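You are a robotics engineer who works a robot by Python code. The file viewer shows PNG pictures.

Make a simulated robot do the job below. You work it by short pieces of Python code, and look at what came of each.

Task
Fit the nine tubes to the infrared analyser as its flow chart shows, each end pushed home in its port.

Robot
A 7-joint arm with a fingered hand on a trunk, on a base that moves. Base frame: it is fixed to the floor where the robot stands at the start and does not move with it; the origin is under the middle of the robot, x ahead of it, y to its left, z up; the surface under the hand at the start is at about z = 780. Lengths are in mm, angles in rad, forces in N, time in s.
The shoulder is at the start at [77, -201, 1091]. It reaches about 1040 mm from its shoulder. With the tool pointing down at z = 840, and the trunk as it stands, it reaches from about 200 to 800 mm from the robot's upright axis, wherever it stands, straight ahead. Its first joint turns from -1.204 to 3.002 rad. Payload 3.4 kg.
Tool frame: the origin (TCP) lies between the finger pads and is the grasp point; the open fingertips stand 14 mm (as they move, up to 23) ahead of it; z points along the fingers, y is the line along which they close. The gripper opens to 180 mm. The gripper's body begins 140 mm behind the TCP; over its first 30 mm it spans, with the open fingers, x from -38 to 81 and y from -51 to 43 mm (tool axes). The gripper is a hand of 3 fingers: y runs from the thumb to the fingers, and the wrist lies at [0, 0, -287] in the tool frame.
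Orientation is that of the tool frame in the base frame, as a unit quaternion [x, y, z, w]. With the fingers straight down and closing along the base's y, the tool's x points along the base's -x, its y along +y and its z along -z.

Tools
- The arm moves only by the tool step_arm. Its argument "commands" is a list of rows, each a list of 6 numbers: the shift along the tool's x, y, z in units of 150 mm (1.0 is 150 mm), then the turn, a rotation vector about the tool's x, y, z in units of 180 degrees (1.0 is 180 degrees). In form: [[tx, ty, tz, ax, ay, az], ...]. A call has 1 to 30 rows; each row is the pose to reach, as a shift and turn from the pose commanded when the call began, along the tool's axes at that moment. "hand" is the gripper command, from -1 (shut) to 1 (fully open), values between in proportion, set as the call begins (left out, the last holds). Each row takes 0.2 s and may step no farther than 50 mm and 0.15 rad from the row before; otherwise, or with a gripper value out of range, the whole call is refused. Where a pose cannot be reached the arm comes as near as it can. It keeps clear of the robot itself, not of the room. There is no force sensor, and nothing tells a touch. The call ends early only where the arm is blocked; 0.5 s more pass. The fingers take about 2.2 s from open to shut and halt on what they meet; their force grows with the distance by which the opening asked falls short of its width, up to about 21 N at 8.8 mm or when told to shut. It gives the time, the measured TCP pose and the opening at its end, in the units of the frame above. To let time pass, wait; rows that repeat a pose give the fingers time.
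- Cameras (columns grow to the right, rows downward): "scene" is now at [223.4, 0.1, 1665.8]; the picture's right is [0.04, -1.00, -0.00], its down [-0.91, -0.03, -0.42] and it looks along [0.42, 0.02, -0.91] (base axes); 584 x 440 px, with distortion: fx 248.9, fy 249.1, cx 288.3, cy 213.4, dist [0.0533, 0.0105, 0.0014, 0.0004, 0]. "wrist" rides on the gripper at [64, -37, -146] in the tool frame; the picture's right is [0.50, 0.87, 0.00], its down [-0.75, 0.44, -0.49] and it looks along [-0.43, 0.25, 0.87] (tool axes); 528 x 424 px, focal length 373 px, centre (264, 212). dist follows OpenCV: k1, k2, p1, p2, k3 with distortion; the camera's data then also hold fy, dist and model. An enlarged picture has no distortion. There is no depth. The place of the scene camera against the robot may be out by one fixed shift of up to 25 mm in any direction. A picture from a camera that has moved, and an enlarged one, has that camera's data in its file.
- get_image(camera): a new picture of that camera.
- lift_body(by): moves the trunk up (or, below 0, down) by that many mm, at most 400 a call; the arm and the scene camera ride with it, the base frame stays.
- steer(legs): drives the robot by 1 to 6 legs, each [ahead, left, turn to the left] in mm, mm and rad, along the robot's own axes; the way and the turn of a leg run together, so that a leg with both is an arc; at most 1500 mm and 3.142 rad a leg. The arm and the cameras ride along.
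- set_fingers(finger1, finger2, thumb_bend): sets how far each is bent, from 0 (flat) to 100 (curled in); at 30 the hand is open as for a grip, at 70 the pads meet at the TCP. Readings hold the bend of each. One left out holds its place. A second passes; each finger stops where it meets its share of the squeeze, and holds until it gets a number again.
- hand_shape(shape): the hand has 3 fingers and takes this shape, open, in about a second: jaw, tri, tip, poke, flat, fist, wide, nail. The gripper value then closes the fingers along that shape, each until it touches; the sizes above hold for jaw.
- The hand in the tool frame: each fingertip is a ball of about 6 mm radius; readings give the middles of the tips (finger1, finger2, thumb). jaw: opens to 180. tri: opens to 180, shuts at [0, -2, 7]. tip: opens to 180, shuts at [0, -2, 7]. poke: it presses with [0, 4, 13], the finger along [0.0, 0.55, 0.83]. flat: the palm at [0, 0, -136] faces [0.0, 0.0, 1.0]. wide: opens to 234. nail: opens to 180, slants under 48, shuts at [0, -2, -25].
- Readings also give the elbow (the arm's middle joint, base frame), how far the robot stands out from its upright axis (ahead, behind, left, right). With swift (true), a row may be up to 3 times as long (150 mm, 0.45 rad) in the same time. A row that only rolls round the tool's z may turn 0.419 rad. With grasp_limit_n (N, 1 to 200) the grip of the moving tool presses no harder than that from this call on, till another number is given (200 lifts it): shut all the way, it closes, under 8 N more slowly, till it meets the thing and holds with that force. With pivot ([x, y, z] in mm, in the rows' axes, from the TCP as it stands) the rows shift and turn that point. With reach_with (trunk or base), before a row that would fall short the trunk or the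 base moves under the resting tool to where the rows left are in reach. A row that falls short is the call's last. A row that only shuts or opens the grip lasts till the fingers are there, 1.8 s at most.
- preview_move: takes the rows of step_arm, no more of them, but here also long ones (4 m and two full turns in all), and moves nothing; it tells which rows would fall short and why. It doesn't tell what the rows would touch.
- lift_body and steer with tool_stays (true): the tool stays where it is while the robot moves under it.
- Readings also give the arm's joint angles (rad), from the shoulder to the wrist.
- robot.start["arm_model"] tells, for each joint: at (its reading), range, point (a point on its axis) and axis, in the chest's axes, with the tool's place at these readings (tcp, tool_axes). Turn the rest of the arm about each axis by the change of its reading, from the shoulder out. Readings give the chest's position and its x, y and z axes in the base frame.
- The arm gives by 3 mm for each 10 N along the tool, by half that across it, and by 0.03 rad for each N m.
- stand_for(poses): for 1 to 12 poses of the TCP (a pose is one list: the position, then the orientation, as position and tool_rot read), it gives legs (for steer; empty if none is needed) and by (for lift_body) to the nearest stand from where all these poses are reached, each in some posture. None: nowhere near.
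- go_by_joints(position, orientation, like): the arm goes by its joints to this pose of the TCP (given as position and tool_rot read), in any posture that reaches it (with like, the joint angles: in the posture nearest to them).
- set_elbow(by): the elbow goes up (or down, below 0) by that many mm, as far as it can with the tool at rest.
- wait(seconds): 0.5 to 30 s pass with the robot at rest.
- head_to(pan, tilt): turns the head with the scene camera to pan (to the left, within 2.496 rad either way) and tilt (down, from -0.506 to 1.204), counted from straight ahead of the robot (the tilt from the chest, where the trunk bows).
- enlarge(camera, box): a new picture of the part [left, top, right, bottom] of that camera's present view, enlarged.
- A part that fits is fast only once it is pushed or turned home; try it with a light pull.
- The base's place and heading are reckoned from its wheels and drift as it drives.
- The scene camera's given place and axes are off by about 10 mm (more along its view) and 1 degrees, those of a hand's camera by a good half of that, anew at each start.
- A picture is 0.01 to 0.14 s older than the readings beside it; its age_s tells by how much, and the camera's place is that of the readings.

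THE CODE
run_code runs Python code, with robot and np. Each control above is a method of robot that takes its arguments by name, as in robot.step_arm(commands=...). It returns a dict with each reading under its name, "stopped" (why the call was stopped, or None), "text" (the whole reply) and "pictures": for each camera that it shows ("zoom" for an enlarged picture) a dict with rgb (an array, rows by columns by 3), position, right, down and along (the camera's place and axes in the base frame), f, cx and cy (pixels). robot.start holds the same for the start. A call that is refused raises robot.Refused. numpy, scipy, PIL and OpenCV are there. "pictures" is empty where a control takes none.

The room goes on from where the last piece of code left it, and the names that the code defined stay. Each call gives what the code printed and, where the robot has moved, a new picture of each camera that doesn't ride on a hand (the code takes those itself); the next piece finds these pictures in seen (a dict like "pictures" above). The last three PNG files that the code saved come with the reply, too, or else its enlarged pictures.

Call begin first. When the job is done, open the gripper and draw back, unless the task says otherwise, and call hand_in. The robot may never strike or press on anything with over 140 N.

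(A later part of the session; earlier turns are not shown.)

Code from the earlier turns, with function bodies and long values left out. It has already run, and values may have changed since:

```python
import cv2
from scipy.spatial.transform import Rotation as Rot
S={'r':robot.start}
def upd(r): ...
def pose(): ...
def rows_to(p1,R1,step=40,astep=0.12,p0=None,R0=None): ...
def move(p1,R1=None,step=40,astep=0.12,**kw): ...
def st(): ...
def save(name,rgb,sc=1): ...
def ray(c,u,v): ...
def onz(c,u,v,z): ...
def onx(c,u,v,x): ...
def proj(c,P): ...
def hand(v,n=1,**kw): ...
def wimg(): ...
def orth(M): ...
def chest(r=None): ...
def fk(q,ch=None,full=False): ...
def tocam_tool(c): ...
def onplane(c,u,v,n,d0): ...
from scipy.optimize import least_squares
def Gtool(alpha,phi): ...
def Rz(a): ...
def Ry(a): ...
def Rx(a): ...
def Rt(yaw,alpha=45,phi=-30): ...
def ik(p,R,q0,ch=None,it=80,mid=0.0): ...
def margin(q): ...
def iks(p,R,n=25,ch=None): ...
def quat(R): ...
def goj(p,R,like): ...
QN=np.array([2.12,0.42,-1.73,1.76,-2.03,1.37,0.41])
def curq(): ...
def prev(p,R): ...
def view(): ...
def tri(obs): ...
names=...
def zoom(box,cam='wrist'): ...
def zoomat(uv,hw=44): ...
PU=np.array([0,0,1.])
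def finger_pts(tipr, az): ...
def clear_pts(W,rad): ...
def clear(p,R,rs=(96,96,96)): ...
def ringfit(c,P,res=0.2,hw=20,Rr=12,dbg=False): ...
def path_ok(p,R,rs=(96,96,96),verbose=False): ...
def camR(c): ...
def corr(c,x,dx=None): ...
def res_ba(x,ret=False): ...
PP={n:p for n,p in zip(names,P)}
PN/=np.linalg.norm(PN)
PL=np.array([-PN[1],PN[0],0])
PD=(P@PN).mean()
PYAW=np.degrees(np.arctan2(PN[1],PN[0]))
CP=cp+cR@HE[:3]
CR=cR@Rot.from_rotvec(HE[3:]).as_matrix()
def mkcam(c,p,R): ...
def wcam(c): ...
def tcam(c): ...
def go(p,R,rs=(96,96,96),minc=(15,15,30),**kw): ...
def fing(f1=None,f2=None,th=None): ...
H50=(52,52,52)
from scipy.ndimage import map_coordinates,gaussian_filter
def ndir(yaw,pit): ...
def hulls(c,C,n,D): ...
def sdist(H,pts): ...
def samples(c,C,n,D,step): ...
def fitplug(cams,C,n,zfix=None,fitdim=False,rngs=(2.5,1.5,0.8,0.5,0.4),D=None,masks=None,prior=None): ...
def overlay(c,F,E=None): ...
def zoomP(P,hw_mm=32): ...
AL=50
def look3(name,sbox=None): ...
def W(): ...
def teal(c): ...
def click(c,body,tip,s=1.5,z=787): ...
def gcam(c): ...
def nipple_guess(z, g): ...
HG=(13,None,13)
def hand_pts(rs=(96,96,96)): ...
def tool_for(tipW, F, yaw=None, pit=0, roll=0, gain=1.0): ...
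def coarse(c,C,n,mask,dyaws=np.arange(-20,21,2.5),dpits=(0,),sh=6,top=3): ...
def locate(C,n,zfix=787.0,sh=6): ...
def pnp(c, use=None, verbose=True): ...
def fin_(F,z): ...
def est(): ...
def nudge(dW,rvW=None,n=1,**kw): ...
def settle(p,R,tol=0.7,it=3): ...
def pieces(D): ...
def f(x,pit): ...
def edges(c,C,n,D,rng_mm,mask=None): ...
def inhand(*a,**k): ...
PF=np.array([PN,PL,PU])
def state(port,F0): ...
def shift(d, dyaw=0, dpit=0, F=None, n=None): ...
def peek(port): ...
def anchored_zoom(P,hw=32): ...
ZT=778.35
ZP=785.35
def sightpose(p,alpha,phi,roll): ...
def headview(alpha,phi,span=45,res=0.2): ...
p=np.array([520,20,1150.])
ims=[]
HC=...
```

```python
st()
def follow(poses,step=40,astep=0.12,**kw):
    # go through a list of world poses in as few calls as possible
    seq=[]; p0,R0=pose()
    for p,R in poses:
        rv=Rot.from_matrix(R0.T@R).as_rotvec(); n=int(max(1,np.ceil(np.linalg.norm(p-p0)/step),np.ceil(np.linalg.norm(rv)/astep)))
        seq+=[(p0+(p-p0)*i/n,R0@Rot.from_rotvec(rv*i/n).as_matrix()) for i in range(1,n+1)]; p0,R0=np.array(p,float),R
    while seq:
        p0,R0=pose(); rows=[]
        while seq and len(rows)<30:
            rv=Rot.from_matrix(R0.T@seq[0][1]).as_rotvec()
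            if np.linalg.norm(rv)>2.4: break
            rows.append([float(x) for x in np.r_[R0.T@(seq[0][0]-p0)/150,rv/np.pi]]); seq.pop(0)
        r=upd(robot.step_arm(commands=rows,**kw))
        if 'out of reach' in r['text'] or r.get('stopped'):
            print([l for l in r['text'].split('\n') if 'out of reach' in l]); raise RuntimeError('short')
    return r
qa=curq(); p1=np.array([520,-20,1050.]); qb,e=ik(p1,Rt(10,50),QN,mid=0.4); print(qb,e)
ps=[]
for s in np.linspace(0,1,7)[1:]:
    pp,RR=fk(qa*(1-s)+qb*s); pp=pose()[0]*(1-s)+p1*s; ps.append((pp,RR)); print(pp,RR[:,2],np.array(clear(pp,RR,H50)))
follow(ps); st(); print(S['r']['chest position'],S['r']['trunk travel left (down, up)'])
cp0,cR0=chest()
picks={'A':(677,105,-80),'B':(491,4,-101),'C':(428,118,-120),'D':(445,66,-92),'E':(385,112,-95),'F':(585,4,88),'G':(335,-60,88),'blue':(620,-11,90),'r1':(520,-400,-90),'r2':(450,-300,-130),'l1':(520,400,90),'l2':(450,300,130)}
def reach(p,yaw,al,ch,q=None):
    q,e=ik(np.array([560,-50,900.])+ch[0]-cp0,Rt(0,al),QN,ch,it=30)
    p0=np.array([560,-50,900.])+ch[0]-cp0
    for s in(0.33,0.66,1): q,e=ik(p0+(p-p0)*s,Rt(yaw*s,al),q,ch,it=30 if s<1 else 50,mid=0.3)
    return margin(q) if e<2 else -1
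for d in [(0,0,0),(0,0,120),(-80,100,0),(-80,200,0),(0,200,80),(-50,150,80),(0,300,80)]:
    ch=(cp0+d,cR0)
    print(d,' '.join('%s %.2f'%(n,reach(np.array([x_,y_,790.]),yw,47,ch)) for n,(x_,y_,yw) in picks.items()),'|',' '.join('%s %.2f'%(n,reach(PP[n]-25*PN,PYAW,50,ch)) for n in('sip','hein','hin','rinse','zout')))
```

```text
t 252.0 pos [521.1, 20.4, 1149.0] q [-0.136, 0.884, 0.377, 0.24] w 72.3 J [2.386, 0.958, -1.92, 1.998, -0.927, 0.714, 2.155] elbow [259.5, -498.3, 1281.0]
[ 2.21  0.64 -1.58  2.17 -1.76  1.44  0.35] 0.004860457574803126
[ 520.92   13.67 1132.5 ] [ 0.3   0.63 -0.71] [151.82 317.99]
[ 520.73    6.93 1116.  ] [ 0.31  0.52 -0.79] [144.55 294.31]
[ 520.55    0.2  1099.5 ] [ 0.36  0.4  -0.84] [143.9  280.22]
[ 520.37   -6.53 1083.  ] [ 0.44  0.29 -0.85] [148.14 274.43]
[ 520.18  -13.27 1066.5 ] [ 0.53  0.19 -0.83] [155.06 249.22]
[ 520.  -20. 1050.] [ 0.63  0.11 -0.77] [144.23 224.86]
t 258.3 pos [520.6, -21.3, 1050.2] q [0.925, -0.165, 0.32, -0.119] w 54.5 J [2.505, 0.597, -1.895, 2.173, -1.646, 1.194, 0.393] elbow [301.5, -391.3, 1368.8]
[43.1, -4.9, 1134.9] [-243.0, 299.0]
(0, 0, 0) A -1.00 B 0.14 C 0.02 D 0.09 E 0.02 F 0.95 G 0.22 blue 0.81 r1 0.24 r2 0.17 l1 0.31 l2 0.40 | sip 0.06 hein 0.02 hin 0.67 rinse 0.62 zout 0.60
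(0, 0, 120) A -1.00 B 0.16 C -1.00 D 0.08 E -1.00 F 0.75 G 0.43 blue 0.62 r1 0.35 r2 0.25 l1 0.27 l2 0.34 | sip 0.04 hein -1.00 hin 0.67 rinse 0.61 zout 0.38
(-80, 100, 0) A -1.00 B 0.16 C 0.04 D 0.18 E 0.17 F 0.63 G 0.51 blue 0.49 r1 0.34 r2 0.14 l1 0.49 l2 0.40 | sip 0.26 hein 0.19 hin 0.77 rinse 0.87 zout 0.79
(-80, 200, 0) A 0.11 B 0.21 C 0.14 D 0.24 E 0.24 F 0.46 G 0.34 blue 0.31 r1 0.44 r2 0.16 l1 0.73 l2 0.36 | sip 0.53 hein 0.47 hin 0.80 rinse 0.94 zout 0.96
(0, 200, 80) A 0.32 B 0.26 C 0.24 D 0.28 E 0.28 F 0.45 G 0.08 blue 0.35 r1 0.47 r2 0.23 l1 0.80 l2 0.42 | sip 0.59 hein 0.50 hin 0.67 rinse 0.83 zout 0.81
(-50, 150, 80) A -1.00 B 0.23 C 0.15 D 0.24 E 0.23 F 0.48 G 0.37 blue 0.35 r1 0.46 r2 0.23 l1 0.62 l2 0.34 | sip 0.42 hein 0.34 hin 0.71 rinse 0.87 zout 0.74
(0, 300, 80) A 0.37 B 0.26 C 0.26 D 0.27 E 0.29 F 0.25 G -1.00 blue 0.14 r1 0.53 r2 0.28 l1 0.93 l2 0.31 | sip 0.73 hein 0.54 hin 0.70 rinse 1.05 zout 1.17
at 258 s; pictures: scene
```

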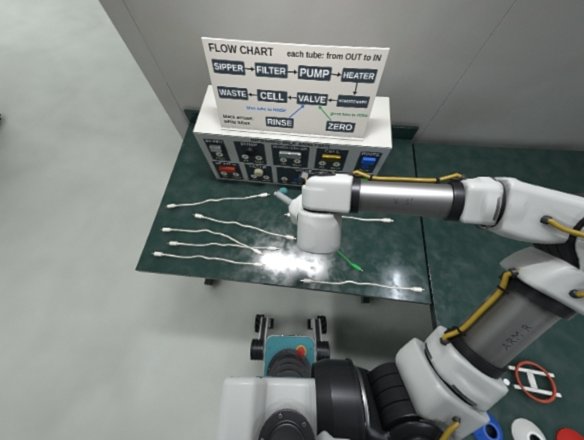

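```python
r=upd(robot.steer(legs=[[-50,200,0]])); print(r['robot x, y, heading']); st()
def register(views):
    global PP,PN,PL,PD,PF,PYAW
    ob=[]
    for c in views:
        for n in names:
            o=ringfit(c,PP[n],hw=27)
            if o and o['sc']>0.8 and o['inl']>0.85: ob.append((c,n,o['uv']))
    c0=np.mean(list(PP.values()),0)
    T=lambda x,P:Rot.from_rotvec(x[3:]).apply(P-c0)+c0+x[:3]
    s=least_squares(lambda x:np.r_[np.array([proj(c,T(x,PP[n]))-uv for c,n,uv in ob]).ravel(),x[3:5]/0.0005],np.zeros(6),x_scale=[1,1,1,.003,.003,.003],loss='soft_l1')
    print(len(ob),'shift',s.x[:3],'deg',np.degrees(s.x[3:]),'rms',s.fun.std().round(2))
    x=s.x.copy(); x[3:5]=0; x[2]=0
    PP={n:T(x,P) for n,P in PP.items()}; PN=Rot.from_rotvec(x[3:]).apply(PN); PL=np.array([-PN[1],PN[0],0]); PF=np.array([PN,PL,PU]); PD=PP['vin']@PN; PYAW=np.degrees(np.arctan2(PN[1],PN[0]))
    return lambda P:T(x,np.array(P,float))
vs=[]; hand(1)
for p in [(610,200,980),(600,60,980),(590,-60,970),(580,-190,970)]:
    go(p,Rt(-5,22)); upd(robot.wait(seconds=0.5)); vs.append(W())
register(vs); register(vs); st()
save('a.png',np.hstack([v['rgb'] for v in vs[1:]]))
```

```text
[-48.3, 202.5, 0.01]
t 260.5 pos [470.3, 182.6, 1050.1] q [0.926, -0.161, 0.319, -0.119] w 54.5 J [2.505, 0.595, -1.894, 2.171, -1.642, 1.194, 0.389] elbow [254.1, -191.2, 1370.6]
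39 shift [ 0.24  3.87 -0.32] deg [0.   0.   0.25] rms 0.43
39 shift [-0.   -0.   -0.32] deg [0. 0. 0.] rms 0.43
t 270.3 pos [578.8, -191.0, 970.2] q [0.791, -0.252, 0.545, -0.118] w 179.1 J [2.293, 1.602, -2.138, 2.271, -2.597, 0.862, 0.119] elbow [36.0, -387.0, 1129.3]
at 270 s; pictures: scene, a.png
```

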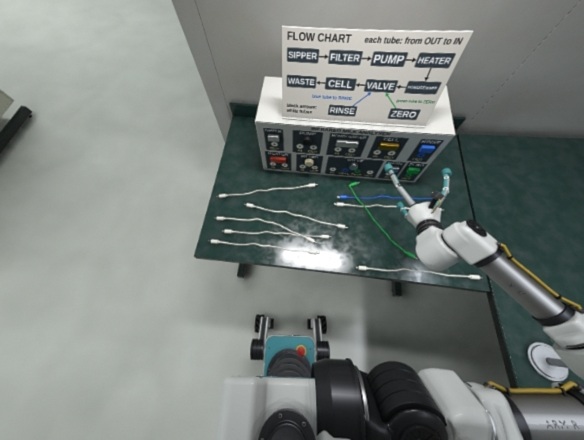

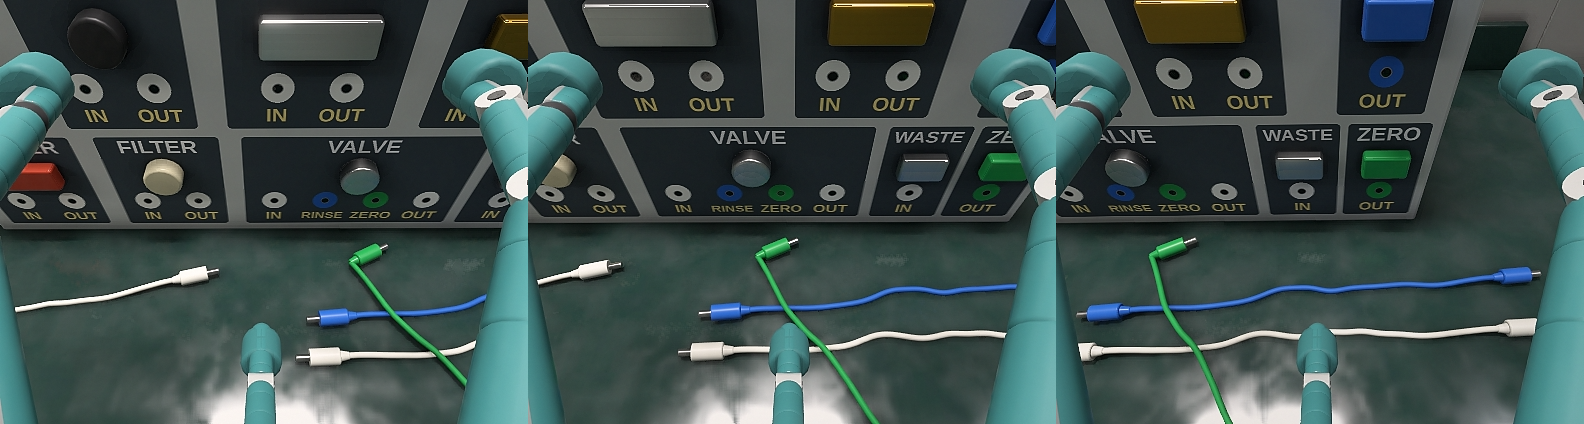

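```python
def ortho(cs,xr=(260,760),yr=(-550,550),res=1.0,z=None):
    z=ZP-2 if z is None else z
    xs=np.arange(xr[1],xr[0],-res); ys=np.arange(yr[1],yr[0],-res); Y,X=np.meshgrid(ys,xs); Wp=np.c_[X.ravel(),Y.ravel(),np.full(X.size,z)]
    out=np.zeros(X.shape+(3,),np.uint8); best=np.full(X.shape,1e9)
    for c in cs:
        uv=proj(c,Wp).reshape(X.shape+(2,)).astype(np.float32)-0.5; h,w=c['rgb'].shape[:2]
        im=cv2.remap(c['rgb'],uv[...,0],uv[...,1],cv2.INTER_CUBIC)
        cost=np.hypot(uv[...,0]-w/2,uv[...,1]-h/2)+1e9*((uv[...,0]<0)|(uv[...,0]>w-1)|(uv[...,1]<0)|(uv[...,1]>h-1)|(((Wp-c['position'])@c['along']).reshape(X.shape)<0))
        if 'fm' in c: cost=cost+1000*cv2.remap(c['fm'].astype(np.uint8),uv[...,0],uv[...,1],cv2.INTER_NEAREST)
        m=cost<best; out[m]=im[m]; best[m]=cost[m]
    for x_ in range(int(np.ceil(xr[0]/50))*50,xr[1],50):
        i=int((xr[1]-x_)/res); 
        if i<len(xs): out[i,::6]=(255,255,0); cv2.putText(out,str(x_),(2,i-2),0,0.4,(255,255,0),1)
    for y_ in range(int(np.ceil(yr[0]/50))*50,yr[1],50):
        j=int((yr[1]-y_)/res)
        if j<len(ys): out[::6,j]=(255,255,0); cv2.putText(out,str(y_),(j+2,10),0,0.4,(255,255,0),1)
    return out
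fing(55,50,55)
go((480,-220,950),Rt(-40,50),H50); go((420,-220,900),Rt(-100,50),H50); st()
cw=W(); save('a.png',np.hstack([cv2.resize(cw['rgb'],(622,500)),ortho([cw],(250,550),(-400,-50),0.6)]))
```

```text
t 276.9 pos [419.3, -221.5, 898.7] q [-0.395, 0.853, -0.28, -0.196] w 53.8 J [2.035, 1.011, -1.96, 1.878, -1.833, 2.005, 1.471] elbow [234.8, -311.0, 1194.6]
at 277 s; pictures: scene, a.png
```

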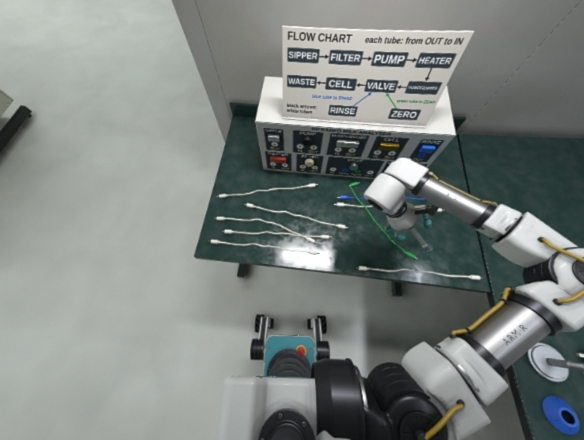

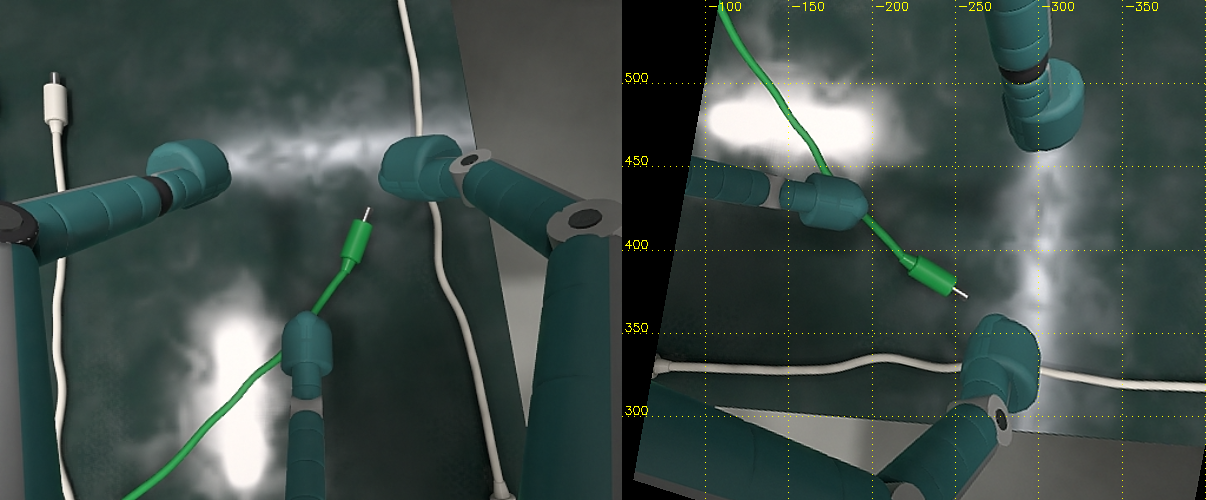

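```python
AL=47; G=Gtool(AL,-30); F2=81
def locate(C,n,zfix=None,sh=8):
    zfix=ZP if zfix is None else zfix
    C=np.array(C,float); z=wcam(zoomP(C,36)); m=teal(z); best=None
    for s_,C2,n2 in coarse(z,C,n,m,sh=sh,top=2):
        C2=onz(z,*proj(z,C2),zfix)
        F=fitplug([z],C2,n2,zfix=zfix,rngs=(1.2,0.7,0.4),masks=[m]); F['score']=F['inl'][0][0]+0.6*F['inl'][0][1]
        if best is None or F['score']>best['score']: best=F
    F=fin_(best,z); print('plug',F['C'],'yaw %.1f pit %.1f'%(F['yaw'],F['pit']),F['inl']); return F
def yn(y): return ndir(np.radians(y),0)
F=locate([384,-236,ZP],yn(-122))
GC=np.array([14,0,-4.5]); RG=Rz(F['yaw']); R=RG@G.T; p=F['C']-RG@GC
fing(61,F2,61)
print(prev(p+[0,0,40],R),prev(p,R),np.array(path_ok(p+[0,0,40],R,HG)))
follow([(p+[0,0,40],R)],step=25); st()
move(p+[0,0,3],R,step=10); settle(p+[0,0,1],R); print(settle(p,R)); st(); print(p)
Fq=inhand(dict(C=GC,n=np.array([1,0,0.]))); save('a.png',np.hstack([F['im'],Fq['im'],wimg()['rgb']]))
```

```text
plug [ 385.36 -235.15  785.34] yaw -121.5 pit -0.0 [[124, 41]]
every row is in reach every row is in reach [149.04  42.81 138.93   0.     0.09]
t 279.8 pos [393.7, -224.3, 828.7] q [-0.228, 0.901, -0.259, -0.263] w 31.2 J [1.922, 0.916, -2.11, 1.674, -1.702, 1.927, 1.784] elbow [266.5, -290.0, 1182.0]
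[ 0.11 -0.71  0.61]
t 284.4 pos [394.8, -222.3, 789.5] q [-0.228, 0.902, -0.257, -0.261] w 31.2 J [1.847, 0.895, -2.112, 1.641, -1.73, 1.864, 1.803] elbow [273.5, -283.1, 1160.2]
[ 392.68 -223.21  789.84]
inhand C [14.7  -1.73 -5.65] tip [39.7  -1.71 -5.44] yaw 0.0 pit 0.5 [[30, 42]] tips [ 13.99 -22.73   4.02  15.18  23.5    2.94]
at 284 s; pictures: scene, a.png
```

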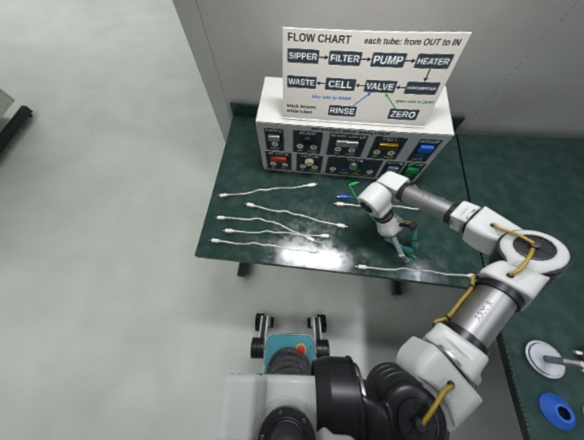

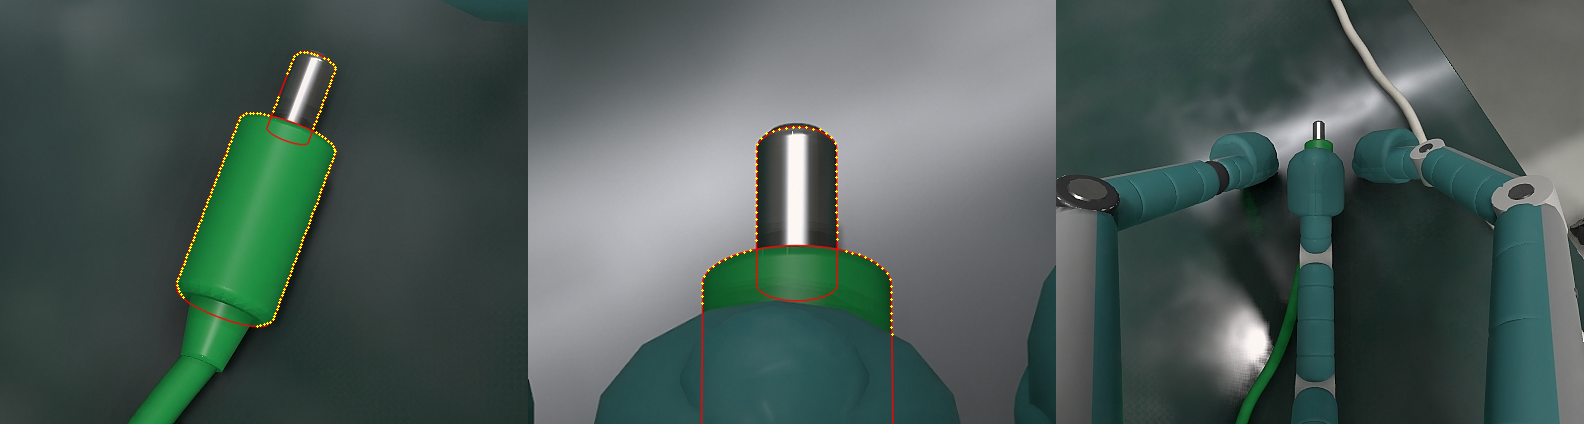

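```python
def gshift(d,n=1): return nudge(pose()[1]@G@np.array(d,float),n=n)
gshift([0.5,-2.0,-1.5]); Fq=inhand(Fq); ims=[]
r=fing(65,None,65); Fq=inhand(Fq); print(r['position'],r['bend'])
r=gshift([0,0,-2.5]); Fq=inhand(Fq); print(r['position'],r['bend']); ims.append(Fq['im'])
for b in (66.5,67.5):
    r=fing(b,None,b); Fq=inhand(Fq); print(b,r['position'],r['bend']); ims.append(Fq['im'])
save('a.png',np.hstack(ims))
```

```text
inhand C [13.97  0.06 -5.24] tip [38.97  0.06 -5.07] yaw 0.0 pit 0.4 [[33, 42]] tips [ 13.99 -22.73   4.02  15.18  23.5    2.94]
inhand C [13.9  -0.11 -5.41] tip [38.9  -0.1  -5.17] yaw 0.0 pit 0.5 [[32, 42]] tips [ 11.1  -14.98   0.64  11.37  15.2   -0.34]
[392.4, -223.9, 789.3] [65.0, 81.0, 65.0]
inhand C [13.81 -0.12 -2.79] tip [38.81 -0.09 -2.61] yaw 0.1 pit 0.4 [[33, 42]] tips [ 11.1  -14.98   0.64  11.37  15.2   -0.34]
[392.2, -223.5, 787.4] [65.0, 81.0, 65.0]
inhand C [13.53  0.37 -3.42] tip [38.53  0.06 -3.23] yaw -0.7 pit 0.4 [[30, 43]] tips [  8.34 -11.94   0.26  11.93  13.82  -0.08]
66.5 [391.9, -223.6, 787.6] [67.0, 81.0, 66.0]
inhand C [14.85  0.86 -4.6 ] tip [39.84  1.31 -4.45] yaw 1.0 pit 0.3 [[32, 42]] tips [  9.19 -11.39  -0.87   9.94  11.14  -1.4 ]
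67.5 [391.6, -221.8, 788.1] [67.0, 81.0, 67.0]
at 290 s; pictures: scene, a.png
```

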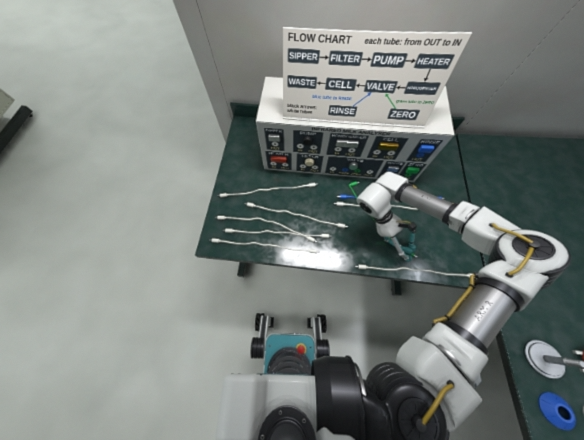

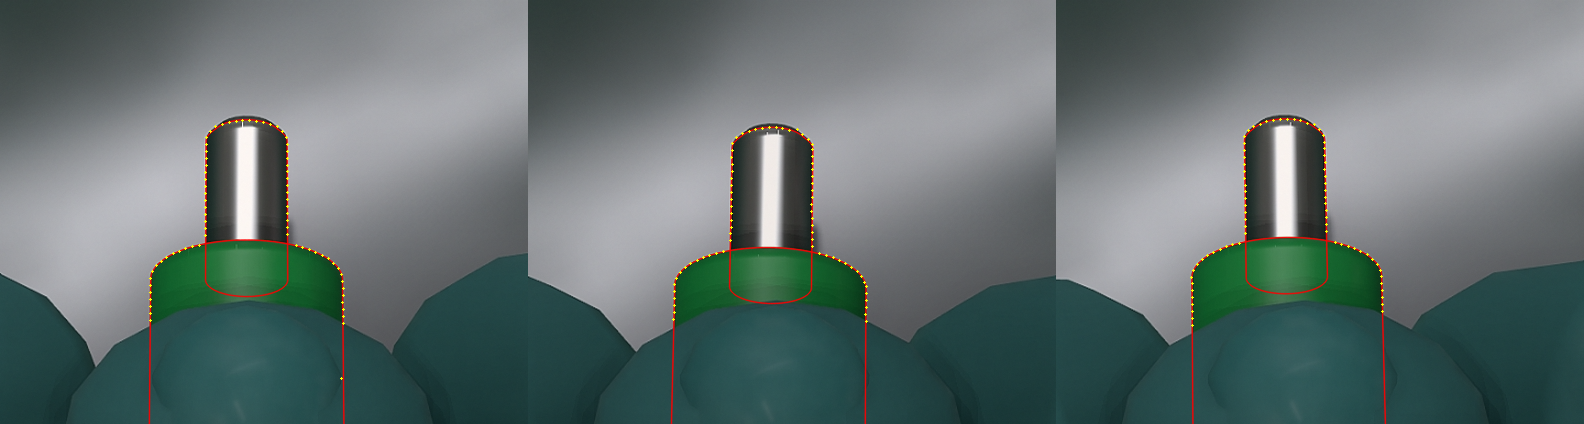

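```python
ims=[]
r=gshift([0,0,9],n=3); Fq=inhand(Fq); print(r['position'],r['bend']); ims.append(Fq['im'])
for b1,b2 in ((68.5,68),(70,68)):
    r=fing(b1,None,b2); Fq=inhand(Fq); print(b1,b2,r['position'],r['bend'],r['fingertips']); ims.append(Fq['im'])
save('a.png',np.hstack(ims))
```

```text
inhand C [15.15  0.94 -5.6 ] tip [39.32 -3.96 -1.51] yaw -11.5 pit 9.4 [[32, 49]] tips [  8.09 -15.18  -1.21   8.78   8.57  -0.97]
[392.5, -222.8, 794.9] [66.0, 81.0, 68.0]
inhand C [13.17 -1.75 -8.73] tip [37.72  0.46 -4.55] yaw 5.2 pit 9.6 [[16, 49]] tips [  9.67 -12.27  -1.79   6.34   7.41  -1.88]
68.5 68 [392.4, -222.7, 794.9] [67.0, 81.0, 68.0] [[11.2, 7.7, 7.9], [19.7, -10.7, -15.5], [-0.8, -8.1, 5.7]]
Traceback (most recent call last):
  File "code35", line 15, in inhand
    try: return _inhand0(*a,**k)
                ~~~~~~~~^^^^^^^^
  File "code30", line 47, in inhand
    F=fitplug([z],C,n,rngs=(1.0,0.6,0.4,0.25),masks=[m]); F['score']=F['inl'][0][0]+0.6*F['inl'][0][1]
  File "code21", line 73, in fitplug
    s=least_squares(f,np.zeros(9 if fitdim else 5),jac=jac,max_nfev=12); C,n,D=un(s.x)
  File "code21", line 65, in f
    rs=np.concatenate(rs); fs=max(0.08,rg/5)
ValueError: need at least one array to concatenate
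at 296 s; pictures: scene, 477_zoom.png, 479_zoom.png, 481_zoom.png
```

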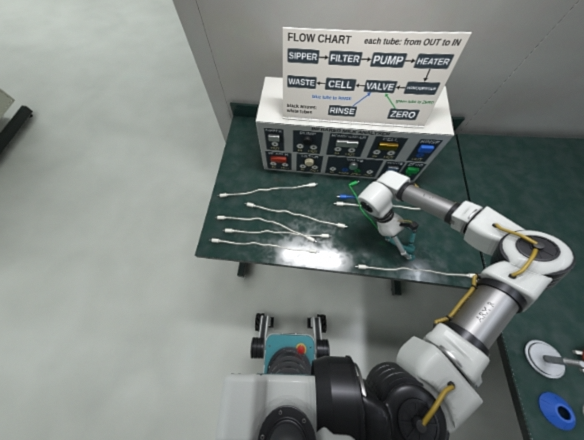

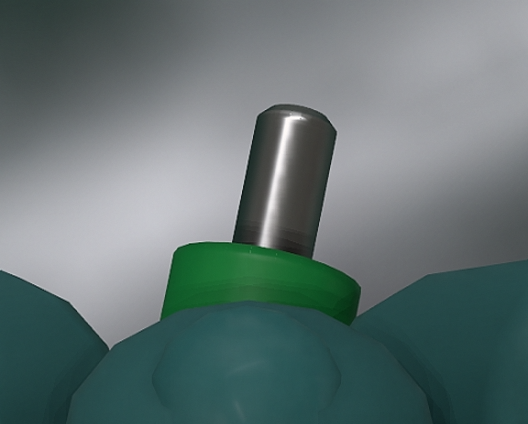

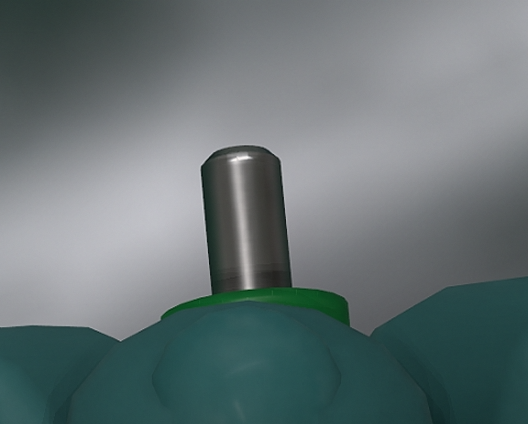

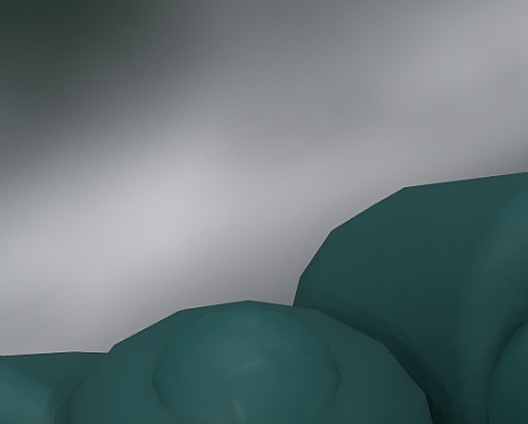

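```python
gshift([0,0,30],n=2); fing(55,None,55); gshift([0,0,60],n=3); fing(None,45,None)
go((390,-250,900),Rt(-100,55),H50); cw=W()
save('a.png',np.hstack([cv2.resize(cw['rgb'],(622,500)),ortho([cw],(250,550),(-480,-100),0.6)]))
```

```text
at 304 s; pictures: scene, a.png
```

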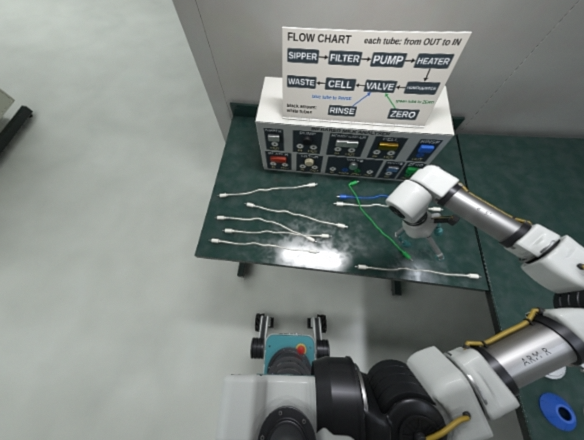

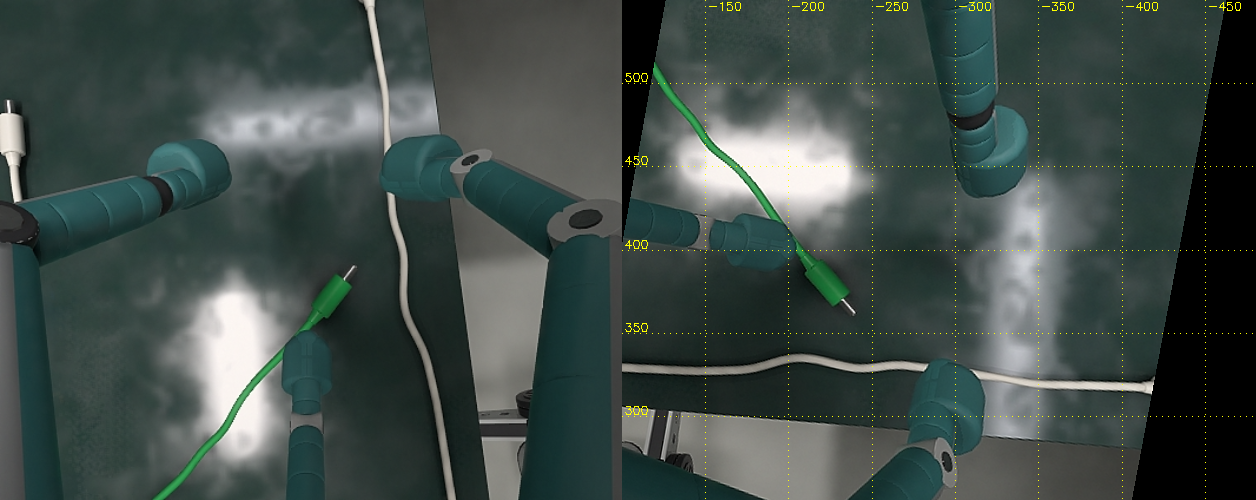

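```python
def tubefit(c,P,yaw,half=18,hw=12,res=0.1):
    n=yn(yaw); l=np.array([-n[1],n[0],0]); P=np.array([P[0],P[1],ZT+2.5])
    ss=np.arange(-half,half+0.1,1.0); ts=np.arange(-hw,hw,res)
    Wp=P+ss[:,None,None]*n+ts[None,:,None]*l; uv=proj(c,Wp.reshape(-1,3)).reshape(len(ss),len(ts),2)
    g=gaussian_filter(np.sqrt(c['rgb'].astype(np.float32))*16,(1,1,0))
    pr=np.stack([map_coordinates(g[...,i],[uv[...,1]-0.5,uv[...,0]-0.5],order=1,mode='nearest') for i in range(3)],-1)
    gd=gaussian_filter(np.linalg.norm(np.gradient(pr,axis=1),axis=2),(0,1.5)); out=[]
    for s_,a in zip(ss,gd):
        best=max(((np.sqrt(a[:-w_]*a[w_:])).max(),(np.sqrt(a[:-w_]*a[w_:])).argmax(),w_) for w_ in range(44,64))
        out.append((s_,ts[best[1]]+best[2]*res/2,best[2]*res))
    o=np.array(out); s=least_squares(lambda x:x[0]+x[1]*o[:,0]-o[:,1],[np.median(o[:,1]),0],loss='cauchy',f_scale=0.3)
    P2=P+s.x[0]*l; y2=yaw+np.degrees(np.arctan(s.x[1])); print('tube',P2,'yaw %.1f'%y2,'dia %.1f'%np.median(o[:,2]),'inl %.2f'%np.mean(np.abs(s.fun)<0.5)); return P2,y2
F=locate([380,-224,ZP],yn(-138))
go((360,-300,890),Rt(-100,55),H50)
SP,SY=tubefit(wcam(zoomP(np.array([318.5,-372,ZP]))),(318.5,-372),-92)
GC=np.array([14,0.2,-5.6])
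def approach(F,op=61):
    RG=Rz(F['yaw']); R=RG@G.T; p=F['C']-RG@GC
    fing(op,F2,op)
    ok=path_ok(p+[0,0,35],R,HG); assert ok[0]>8 and ok[2]>15 and ok[3]<3,ok
    follow([(p+[0,0,35],R)],step=25); follow([(p+[0,0,3],R)],step=10); settle(p+[0,0,2],R,tol=1.0,it=2)
    Fq=inhand(dict(C=GC-[0,0,2],n=np.array([1,0,0.])))
    for i in range(3):
        d=Fq['C']-GC
        if np.abs(d).max()<0.7 or np.abs(d).max()>7: break
        gshift(d); Fq=inhand(dict(C=GC,n=Fq['n']))
    return Fq
Fq=approach(F); ims=[Fq['im']]
for b in(65,66,67): r=fing(b,None,b)
Fq=inhand(Fq); ims.append(Fq['im'])
gshift([0,0,15],n=3); Fq=inhand(Fq); ims.append(Fq['im']); save('a.png',np.hstack(ims))
```

```text
plug [ 380.5  -222.39  785.34] yaw -138.8 pit -0.0 [[125, 45]]
tube [ 318.13 -371.99  780.85] yaw -91.0 dia 4.8 inl 1.00
inhand C [14.35 -2.72 -8.45] tip [39.35 -2.74 -8.31] yaw -0.0 pit 0.3 [[22, 41]] tips [ 15.26 -22.1    3.7   15.55  22.34   3.42]
inhand C [14.11  0.04 -5.83] tip [39.11  0.03 -5.66] yaw -0.0 pit 0.4 [[26, 42]] tips [ 15.26 -22.1    3.7   15.55  22.34   3.42]
inhand C [12.97  0.18 -4.98] tip [37.87 -1.72 -3.82] yaw -4.4 pit 2.7 [[22, 45]] tips [  7.82 -12.    -0.77   9.72  10.99  -0.78]
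inhand C [13.12  0.22 -4.91] tip [37.97 -2.   -3.31] yaw -5.1 pit 3.7 [[22, 44]] tips [  8.74 -11.16   0.49   9.84  12.69   0.02]
at 316 s; pictures: scene, a.png
```

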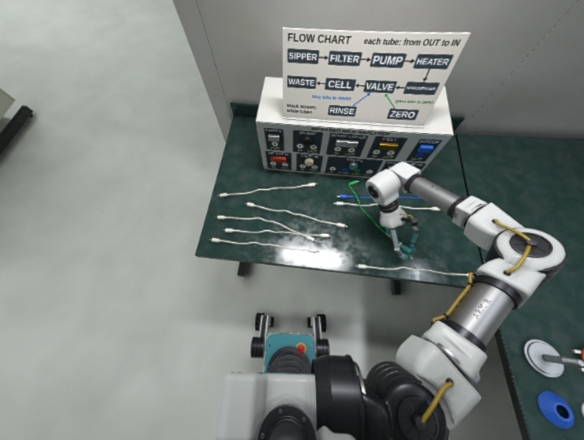

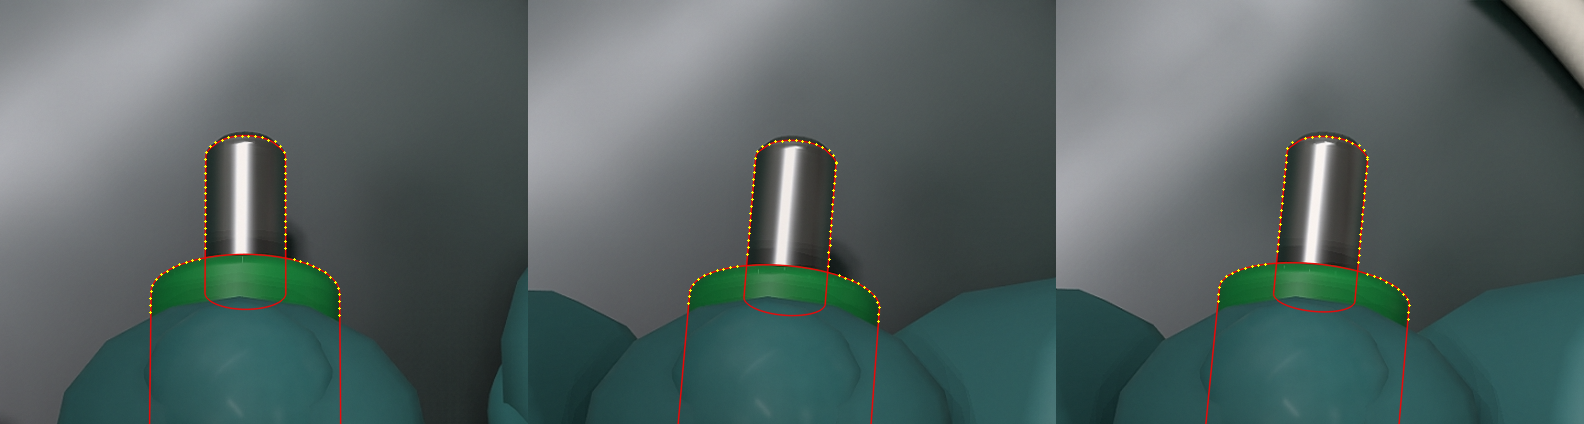

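```python
def over(SP,SY,Fq,h=10,cross=0):
    RG=Rz(SY+cross); R=RG@G.T; pin=np.array([11,Fq['C'][1],Fq['C'][2]])
    return np.array([SP[0],SP[1],ZT+12+h])-RG@pin,R
p,R=over(SP,SY,Fq,12,-5)
p0,R0=pose(); follow([(p0+[0,0,15],R0),(p+[0,0,10],R),(p,R)],step=20,astep=0.1); settle(p,R); st()
Fq=inhand(Fq)
cz=wcam(zoom([207,30,317,140])); Q,QY=tubefit(cz,SP+45*yn(SY),SY,half=10)
pe=cz['position']-camR(cz)@CR.T@CP; Re=camR(cz)@CR.T; print('tube in G',G.T@Re.T@(Q-pe),G.T@Re.T@yn(QY),G.T@Re.T@(SP-pe))
save('a.png',look3(None))
```

```text
t 321.1 pos [317.7, -360.9, 807.0] q [-0.421, 0.83, -0.306, -0.199] w 7.4 J [2.142, 1.464, -2.265, 2.098, -2.215, 1.845, 1.26] elbow [83.0, -381.1, 1144.0]
inhand C [13.15  0.2  -5.66] tip [37.55 -4.44 -2.88] yaw -10.8 pit 6.4 [[24, 47]] tips [ 8.57 -9.4   2.66  9.84 12.69  0.02]
tube [ 317.95 -416.99  780.85] yaw -82.9 dia 5.3 inl 0.48
tube in G [ 55.68   6.47 -25.65] [0.97 0.23 0.  ] [ 10.92   1.8  -25.79]
at 321 s; pictures: scene, a.png
```

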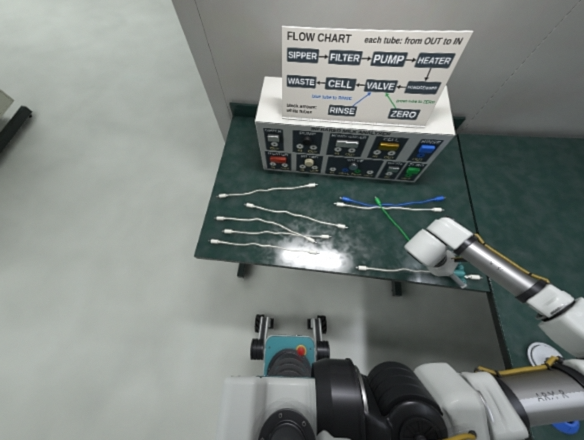

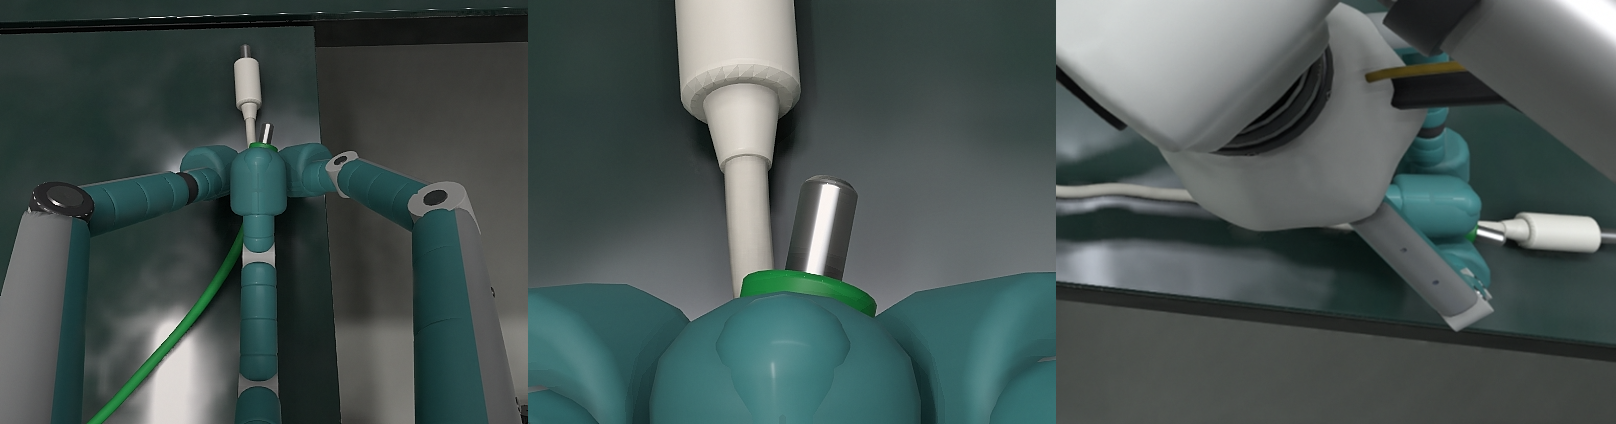

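```python
ims=[]
gshift([0,1.2,-9],n=3); Fq=inhand(Fq); print(est()[0])
for i in range(4):
    r=gshift([0,0,-1.8]); Fq=inhand(Fq); print(est()[0]); ims.append(Fq['im'])
save('a.png',np.hstack(ims),0.75)
```

```text
inhand C [13.15  0.19 -5.56] tip [37.63 -4.06 -2.73] yaw -9.8 pit 6.5 [[24, 44]] tips [ 8.57 -9.4   2.66  9.84 12.69  0.02]
[ 320.16 -361.26  797.14]
inhand C [13.25  0.18 -5.82] tip [37.67 -4.02 -2.55] yaw -9.7 pit 7.5 [[22, 47]] tips [ 8.57 -9.4   2.66  9.84 12.69  0.02]
[ 320.67 -361.5   796.25]
inhand C [13.25  0.28 -5.31] tip [37.76 -3.78 -2.48] yaw -9.4 pit 6.5 [[24, 45]] tips [ 8.57 -9.4   2.66  9.84 12.69  0.02]
[ 320.01 -361.91  794.61]
inhand C [13.2   0.26 -5.78] tip [37.73 -3.81 -3.15] yaw -9.4 pit 6.0 [[24, 46]] tips [ 8.57 -9.4   2.66  9.84 12.69  0.02]
[ 319.56 -361.6   791.3 ]
inhand C [13.31  0.34 -5.82] tip [37.96 -3.64 -4.54] yaw -9.2 pit 2.9 [[21, 45]] tips [ 8.57 -9.4   2.66 10.43 12.02 -0.67]
[ 319.67 -361.1   790.55]
at 326 s; pictures: scene, a.png
```

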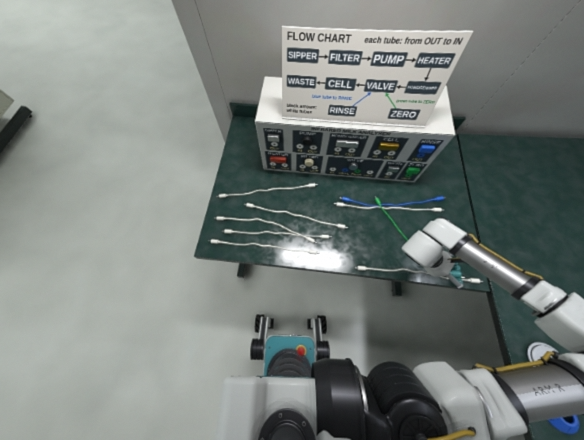

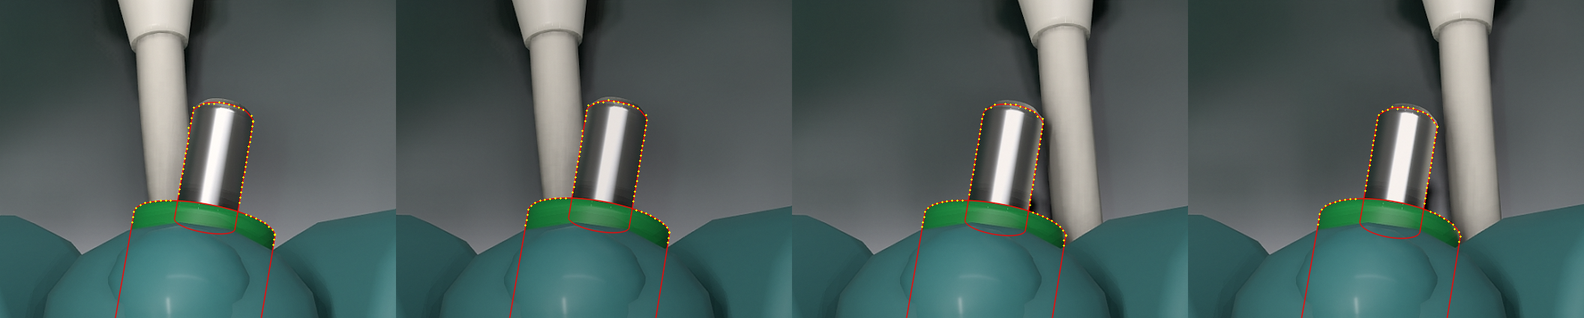

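```python
gshift([0,0,25],n=3)
p0,R0=pose(); R=Rt(-128,AL); follow([(np.array([335,-290,840.]),R)],step=20,astep=0.1)
cw=W(); Fq=inhand(Fq); save('a.png',np.hstack([cv2.resize(cw['rgb'],(622,500)),ortho([cw],(250,400),(-420,-250),0.3,z=ZT+2.5)]))
```

```text
inhand C [13.91  0.14 -6.82] tip [38.08 -2.98 -1.25] yaw -7.4 pit 12.9 [[24, 47]] tips [ 8.57 -9.4   2.66 10.41 12.38 -0.68]
at 329 s; pictures: scene, a.png
```

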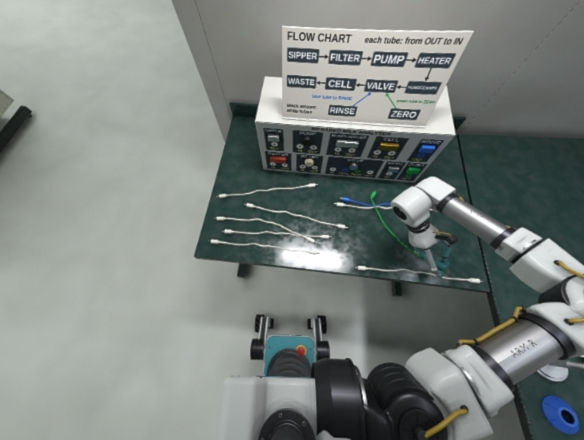

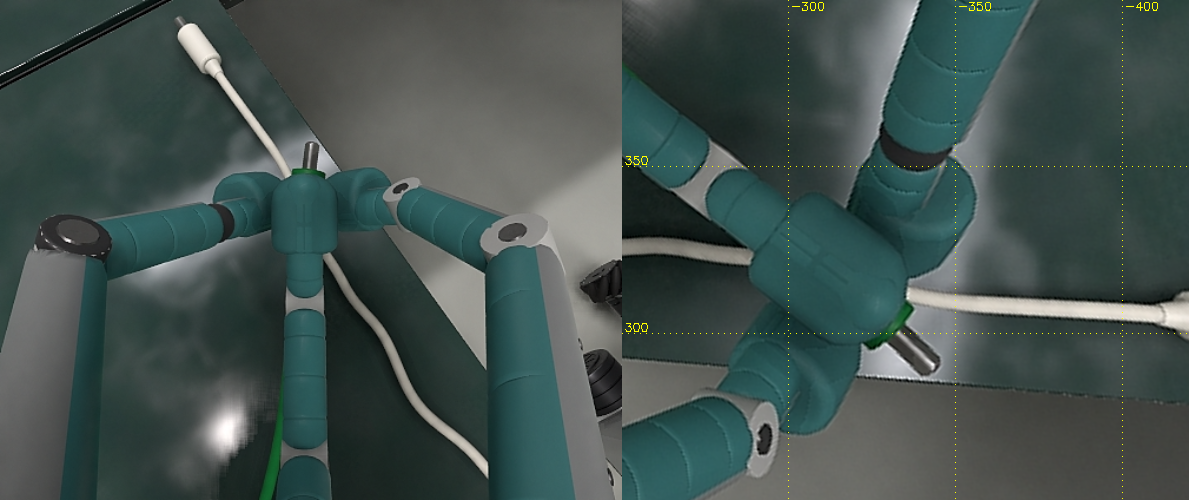

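```python
SP,SY=tubefit(wcam(zoomP(np.array([307,-375,ZP]))),(307,-375),-93)
def over(SP,yaw,Fq,h=10,at=8.5):
    RG=Rz(yaw); R=RG@G.T; pin=Fq['C']+Fq['n']*(at-Fq['C'][0])
    return np.array([SP[0],SP[1],ZT+12+h])-RG@pin,R
p,R=over(SP,SY-38,Fq,4)
follow([(p+[0,0,15],R),(p,R)],step=12,astep=0.1); print(settle(p,R,tol=0.6)); Fq=inhand(Fq); print(p,est()[0]); ims=[]
gshift([0,0,-3])
for i in range(4):
    r=gshift([0,0,-1.8]); Fq=inhand(Fq); print(est()[0]); ims.append(Fq['im'])
save('a.png',np.hstack(ims),0.75)
```

```text
tube [ 307.93 -375.05  780.85] yaw -93.1 dia 5.0 inl 1.00
[-0.48  0.04  0.2 ]
inhand C [13.73  0.13 -6.71] tip [38.15 -2.88 -2.25] yaw -7.0 pit 10.3 [[23, 49]] tips [ 8.57 -9.4   2.66 10.41 12.38 -0.68]
[ 313.03 -367.98  802.37] [ 313.51 -368.01  802.17]
inhand C [13.77  0.17 -6.78] tip [38.32 -2.71 -3.05] yaw -6.7 pit 8.6 [[23, 49]] tips [ 8.57 -9.4   2.66 10.41 12.38 -0.68]
[ 312.31 -367.18  797.28]
inhand C [13.83  0.27 -6.43] tip [38.49 -2.52 -3.38] yaw -6.5 pit 7.0 [[25, 44]] tips [ 8.57 -9.4   2.66 10.41 12.38 -0.68]
[ 312.42 -367.59  796.46]
inhand C [14.02  0.43 -6.17] tip [38.7  -2.68 -3.65] yaw -7.2 pit 5.8 [[26, 46]] tips [ 8.53 -9.22  1.67 10.41 12.38 -0.68]
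[ 311.69 -365.97  794.6 ]
inhand C [14.23  0.34 -5.35] tip [38.98 -2.18 -2.87] yaw -5.8 pit 5.7 [[27, 46]] tips [ 9.73 -9.45  1.55 10.41 12.38 -0.68]
[ 313.38 -366.92  793.33]
at 337 s; pictures: scene, a.png
```

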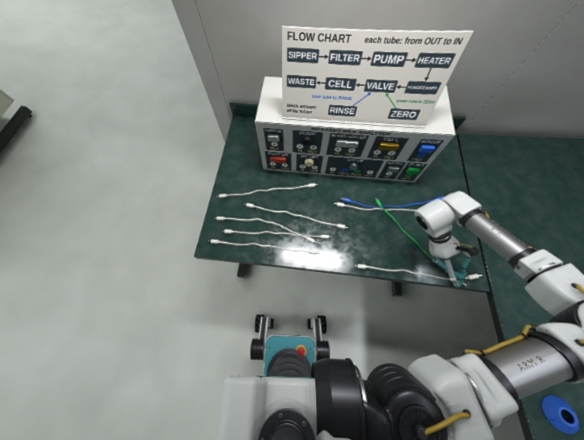

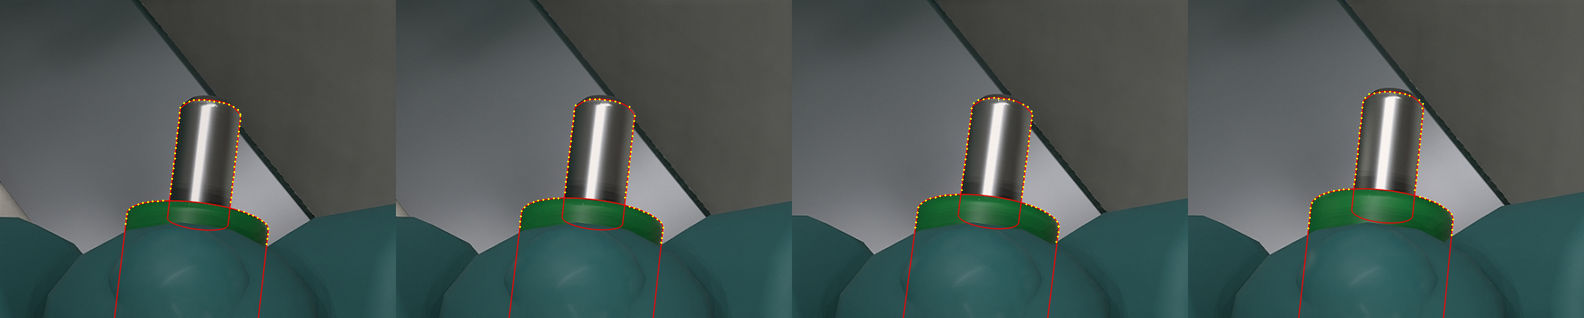

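```python
ims=[]
r=fing(65.5,None,65.5); Fq=inhand(Fq); print(est()[0]); ims.append(Fq['im'])
r=gshift([0,0,-1.0]); Fq=inhand(Fq); print(est()[0]); ims.append(Fq['im'])
save('a.png',np.hstack(ims)); save('b.png',look3(None))
```

```text
inhand C [15.77 -0.05  0.36] tip [40.33 -4.22  2.46] yaw -9.6 pit 4.8 [[44, 43]] tips [ 11.51 -15.49   0.61  11.3   15.13   1.37]
[ 313.95 -366.18  790.87]
inhand C [15.65  0.03  0.64] tip [40.2  -4.14  2.78] yaw -9.6 pit 4.9 [[43, 44]] tips [ 11.51 -15.49   0.61  11.3   15.13   1.37]
[ 313.74 -366.28  790.57]
at 340 s; pictures: scene, a.png, b.png
```

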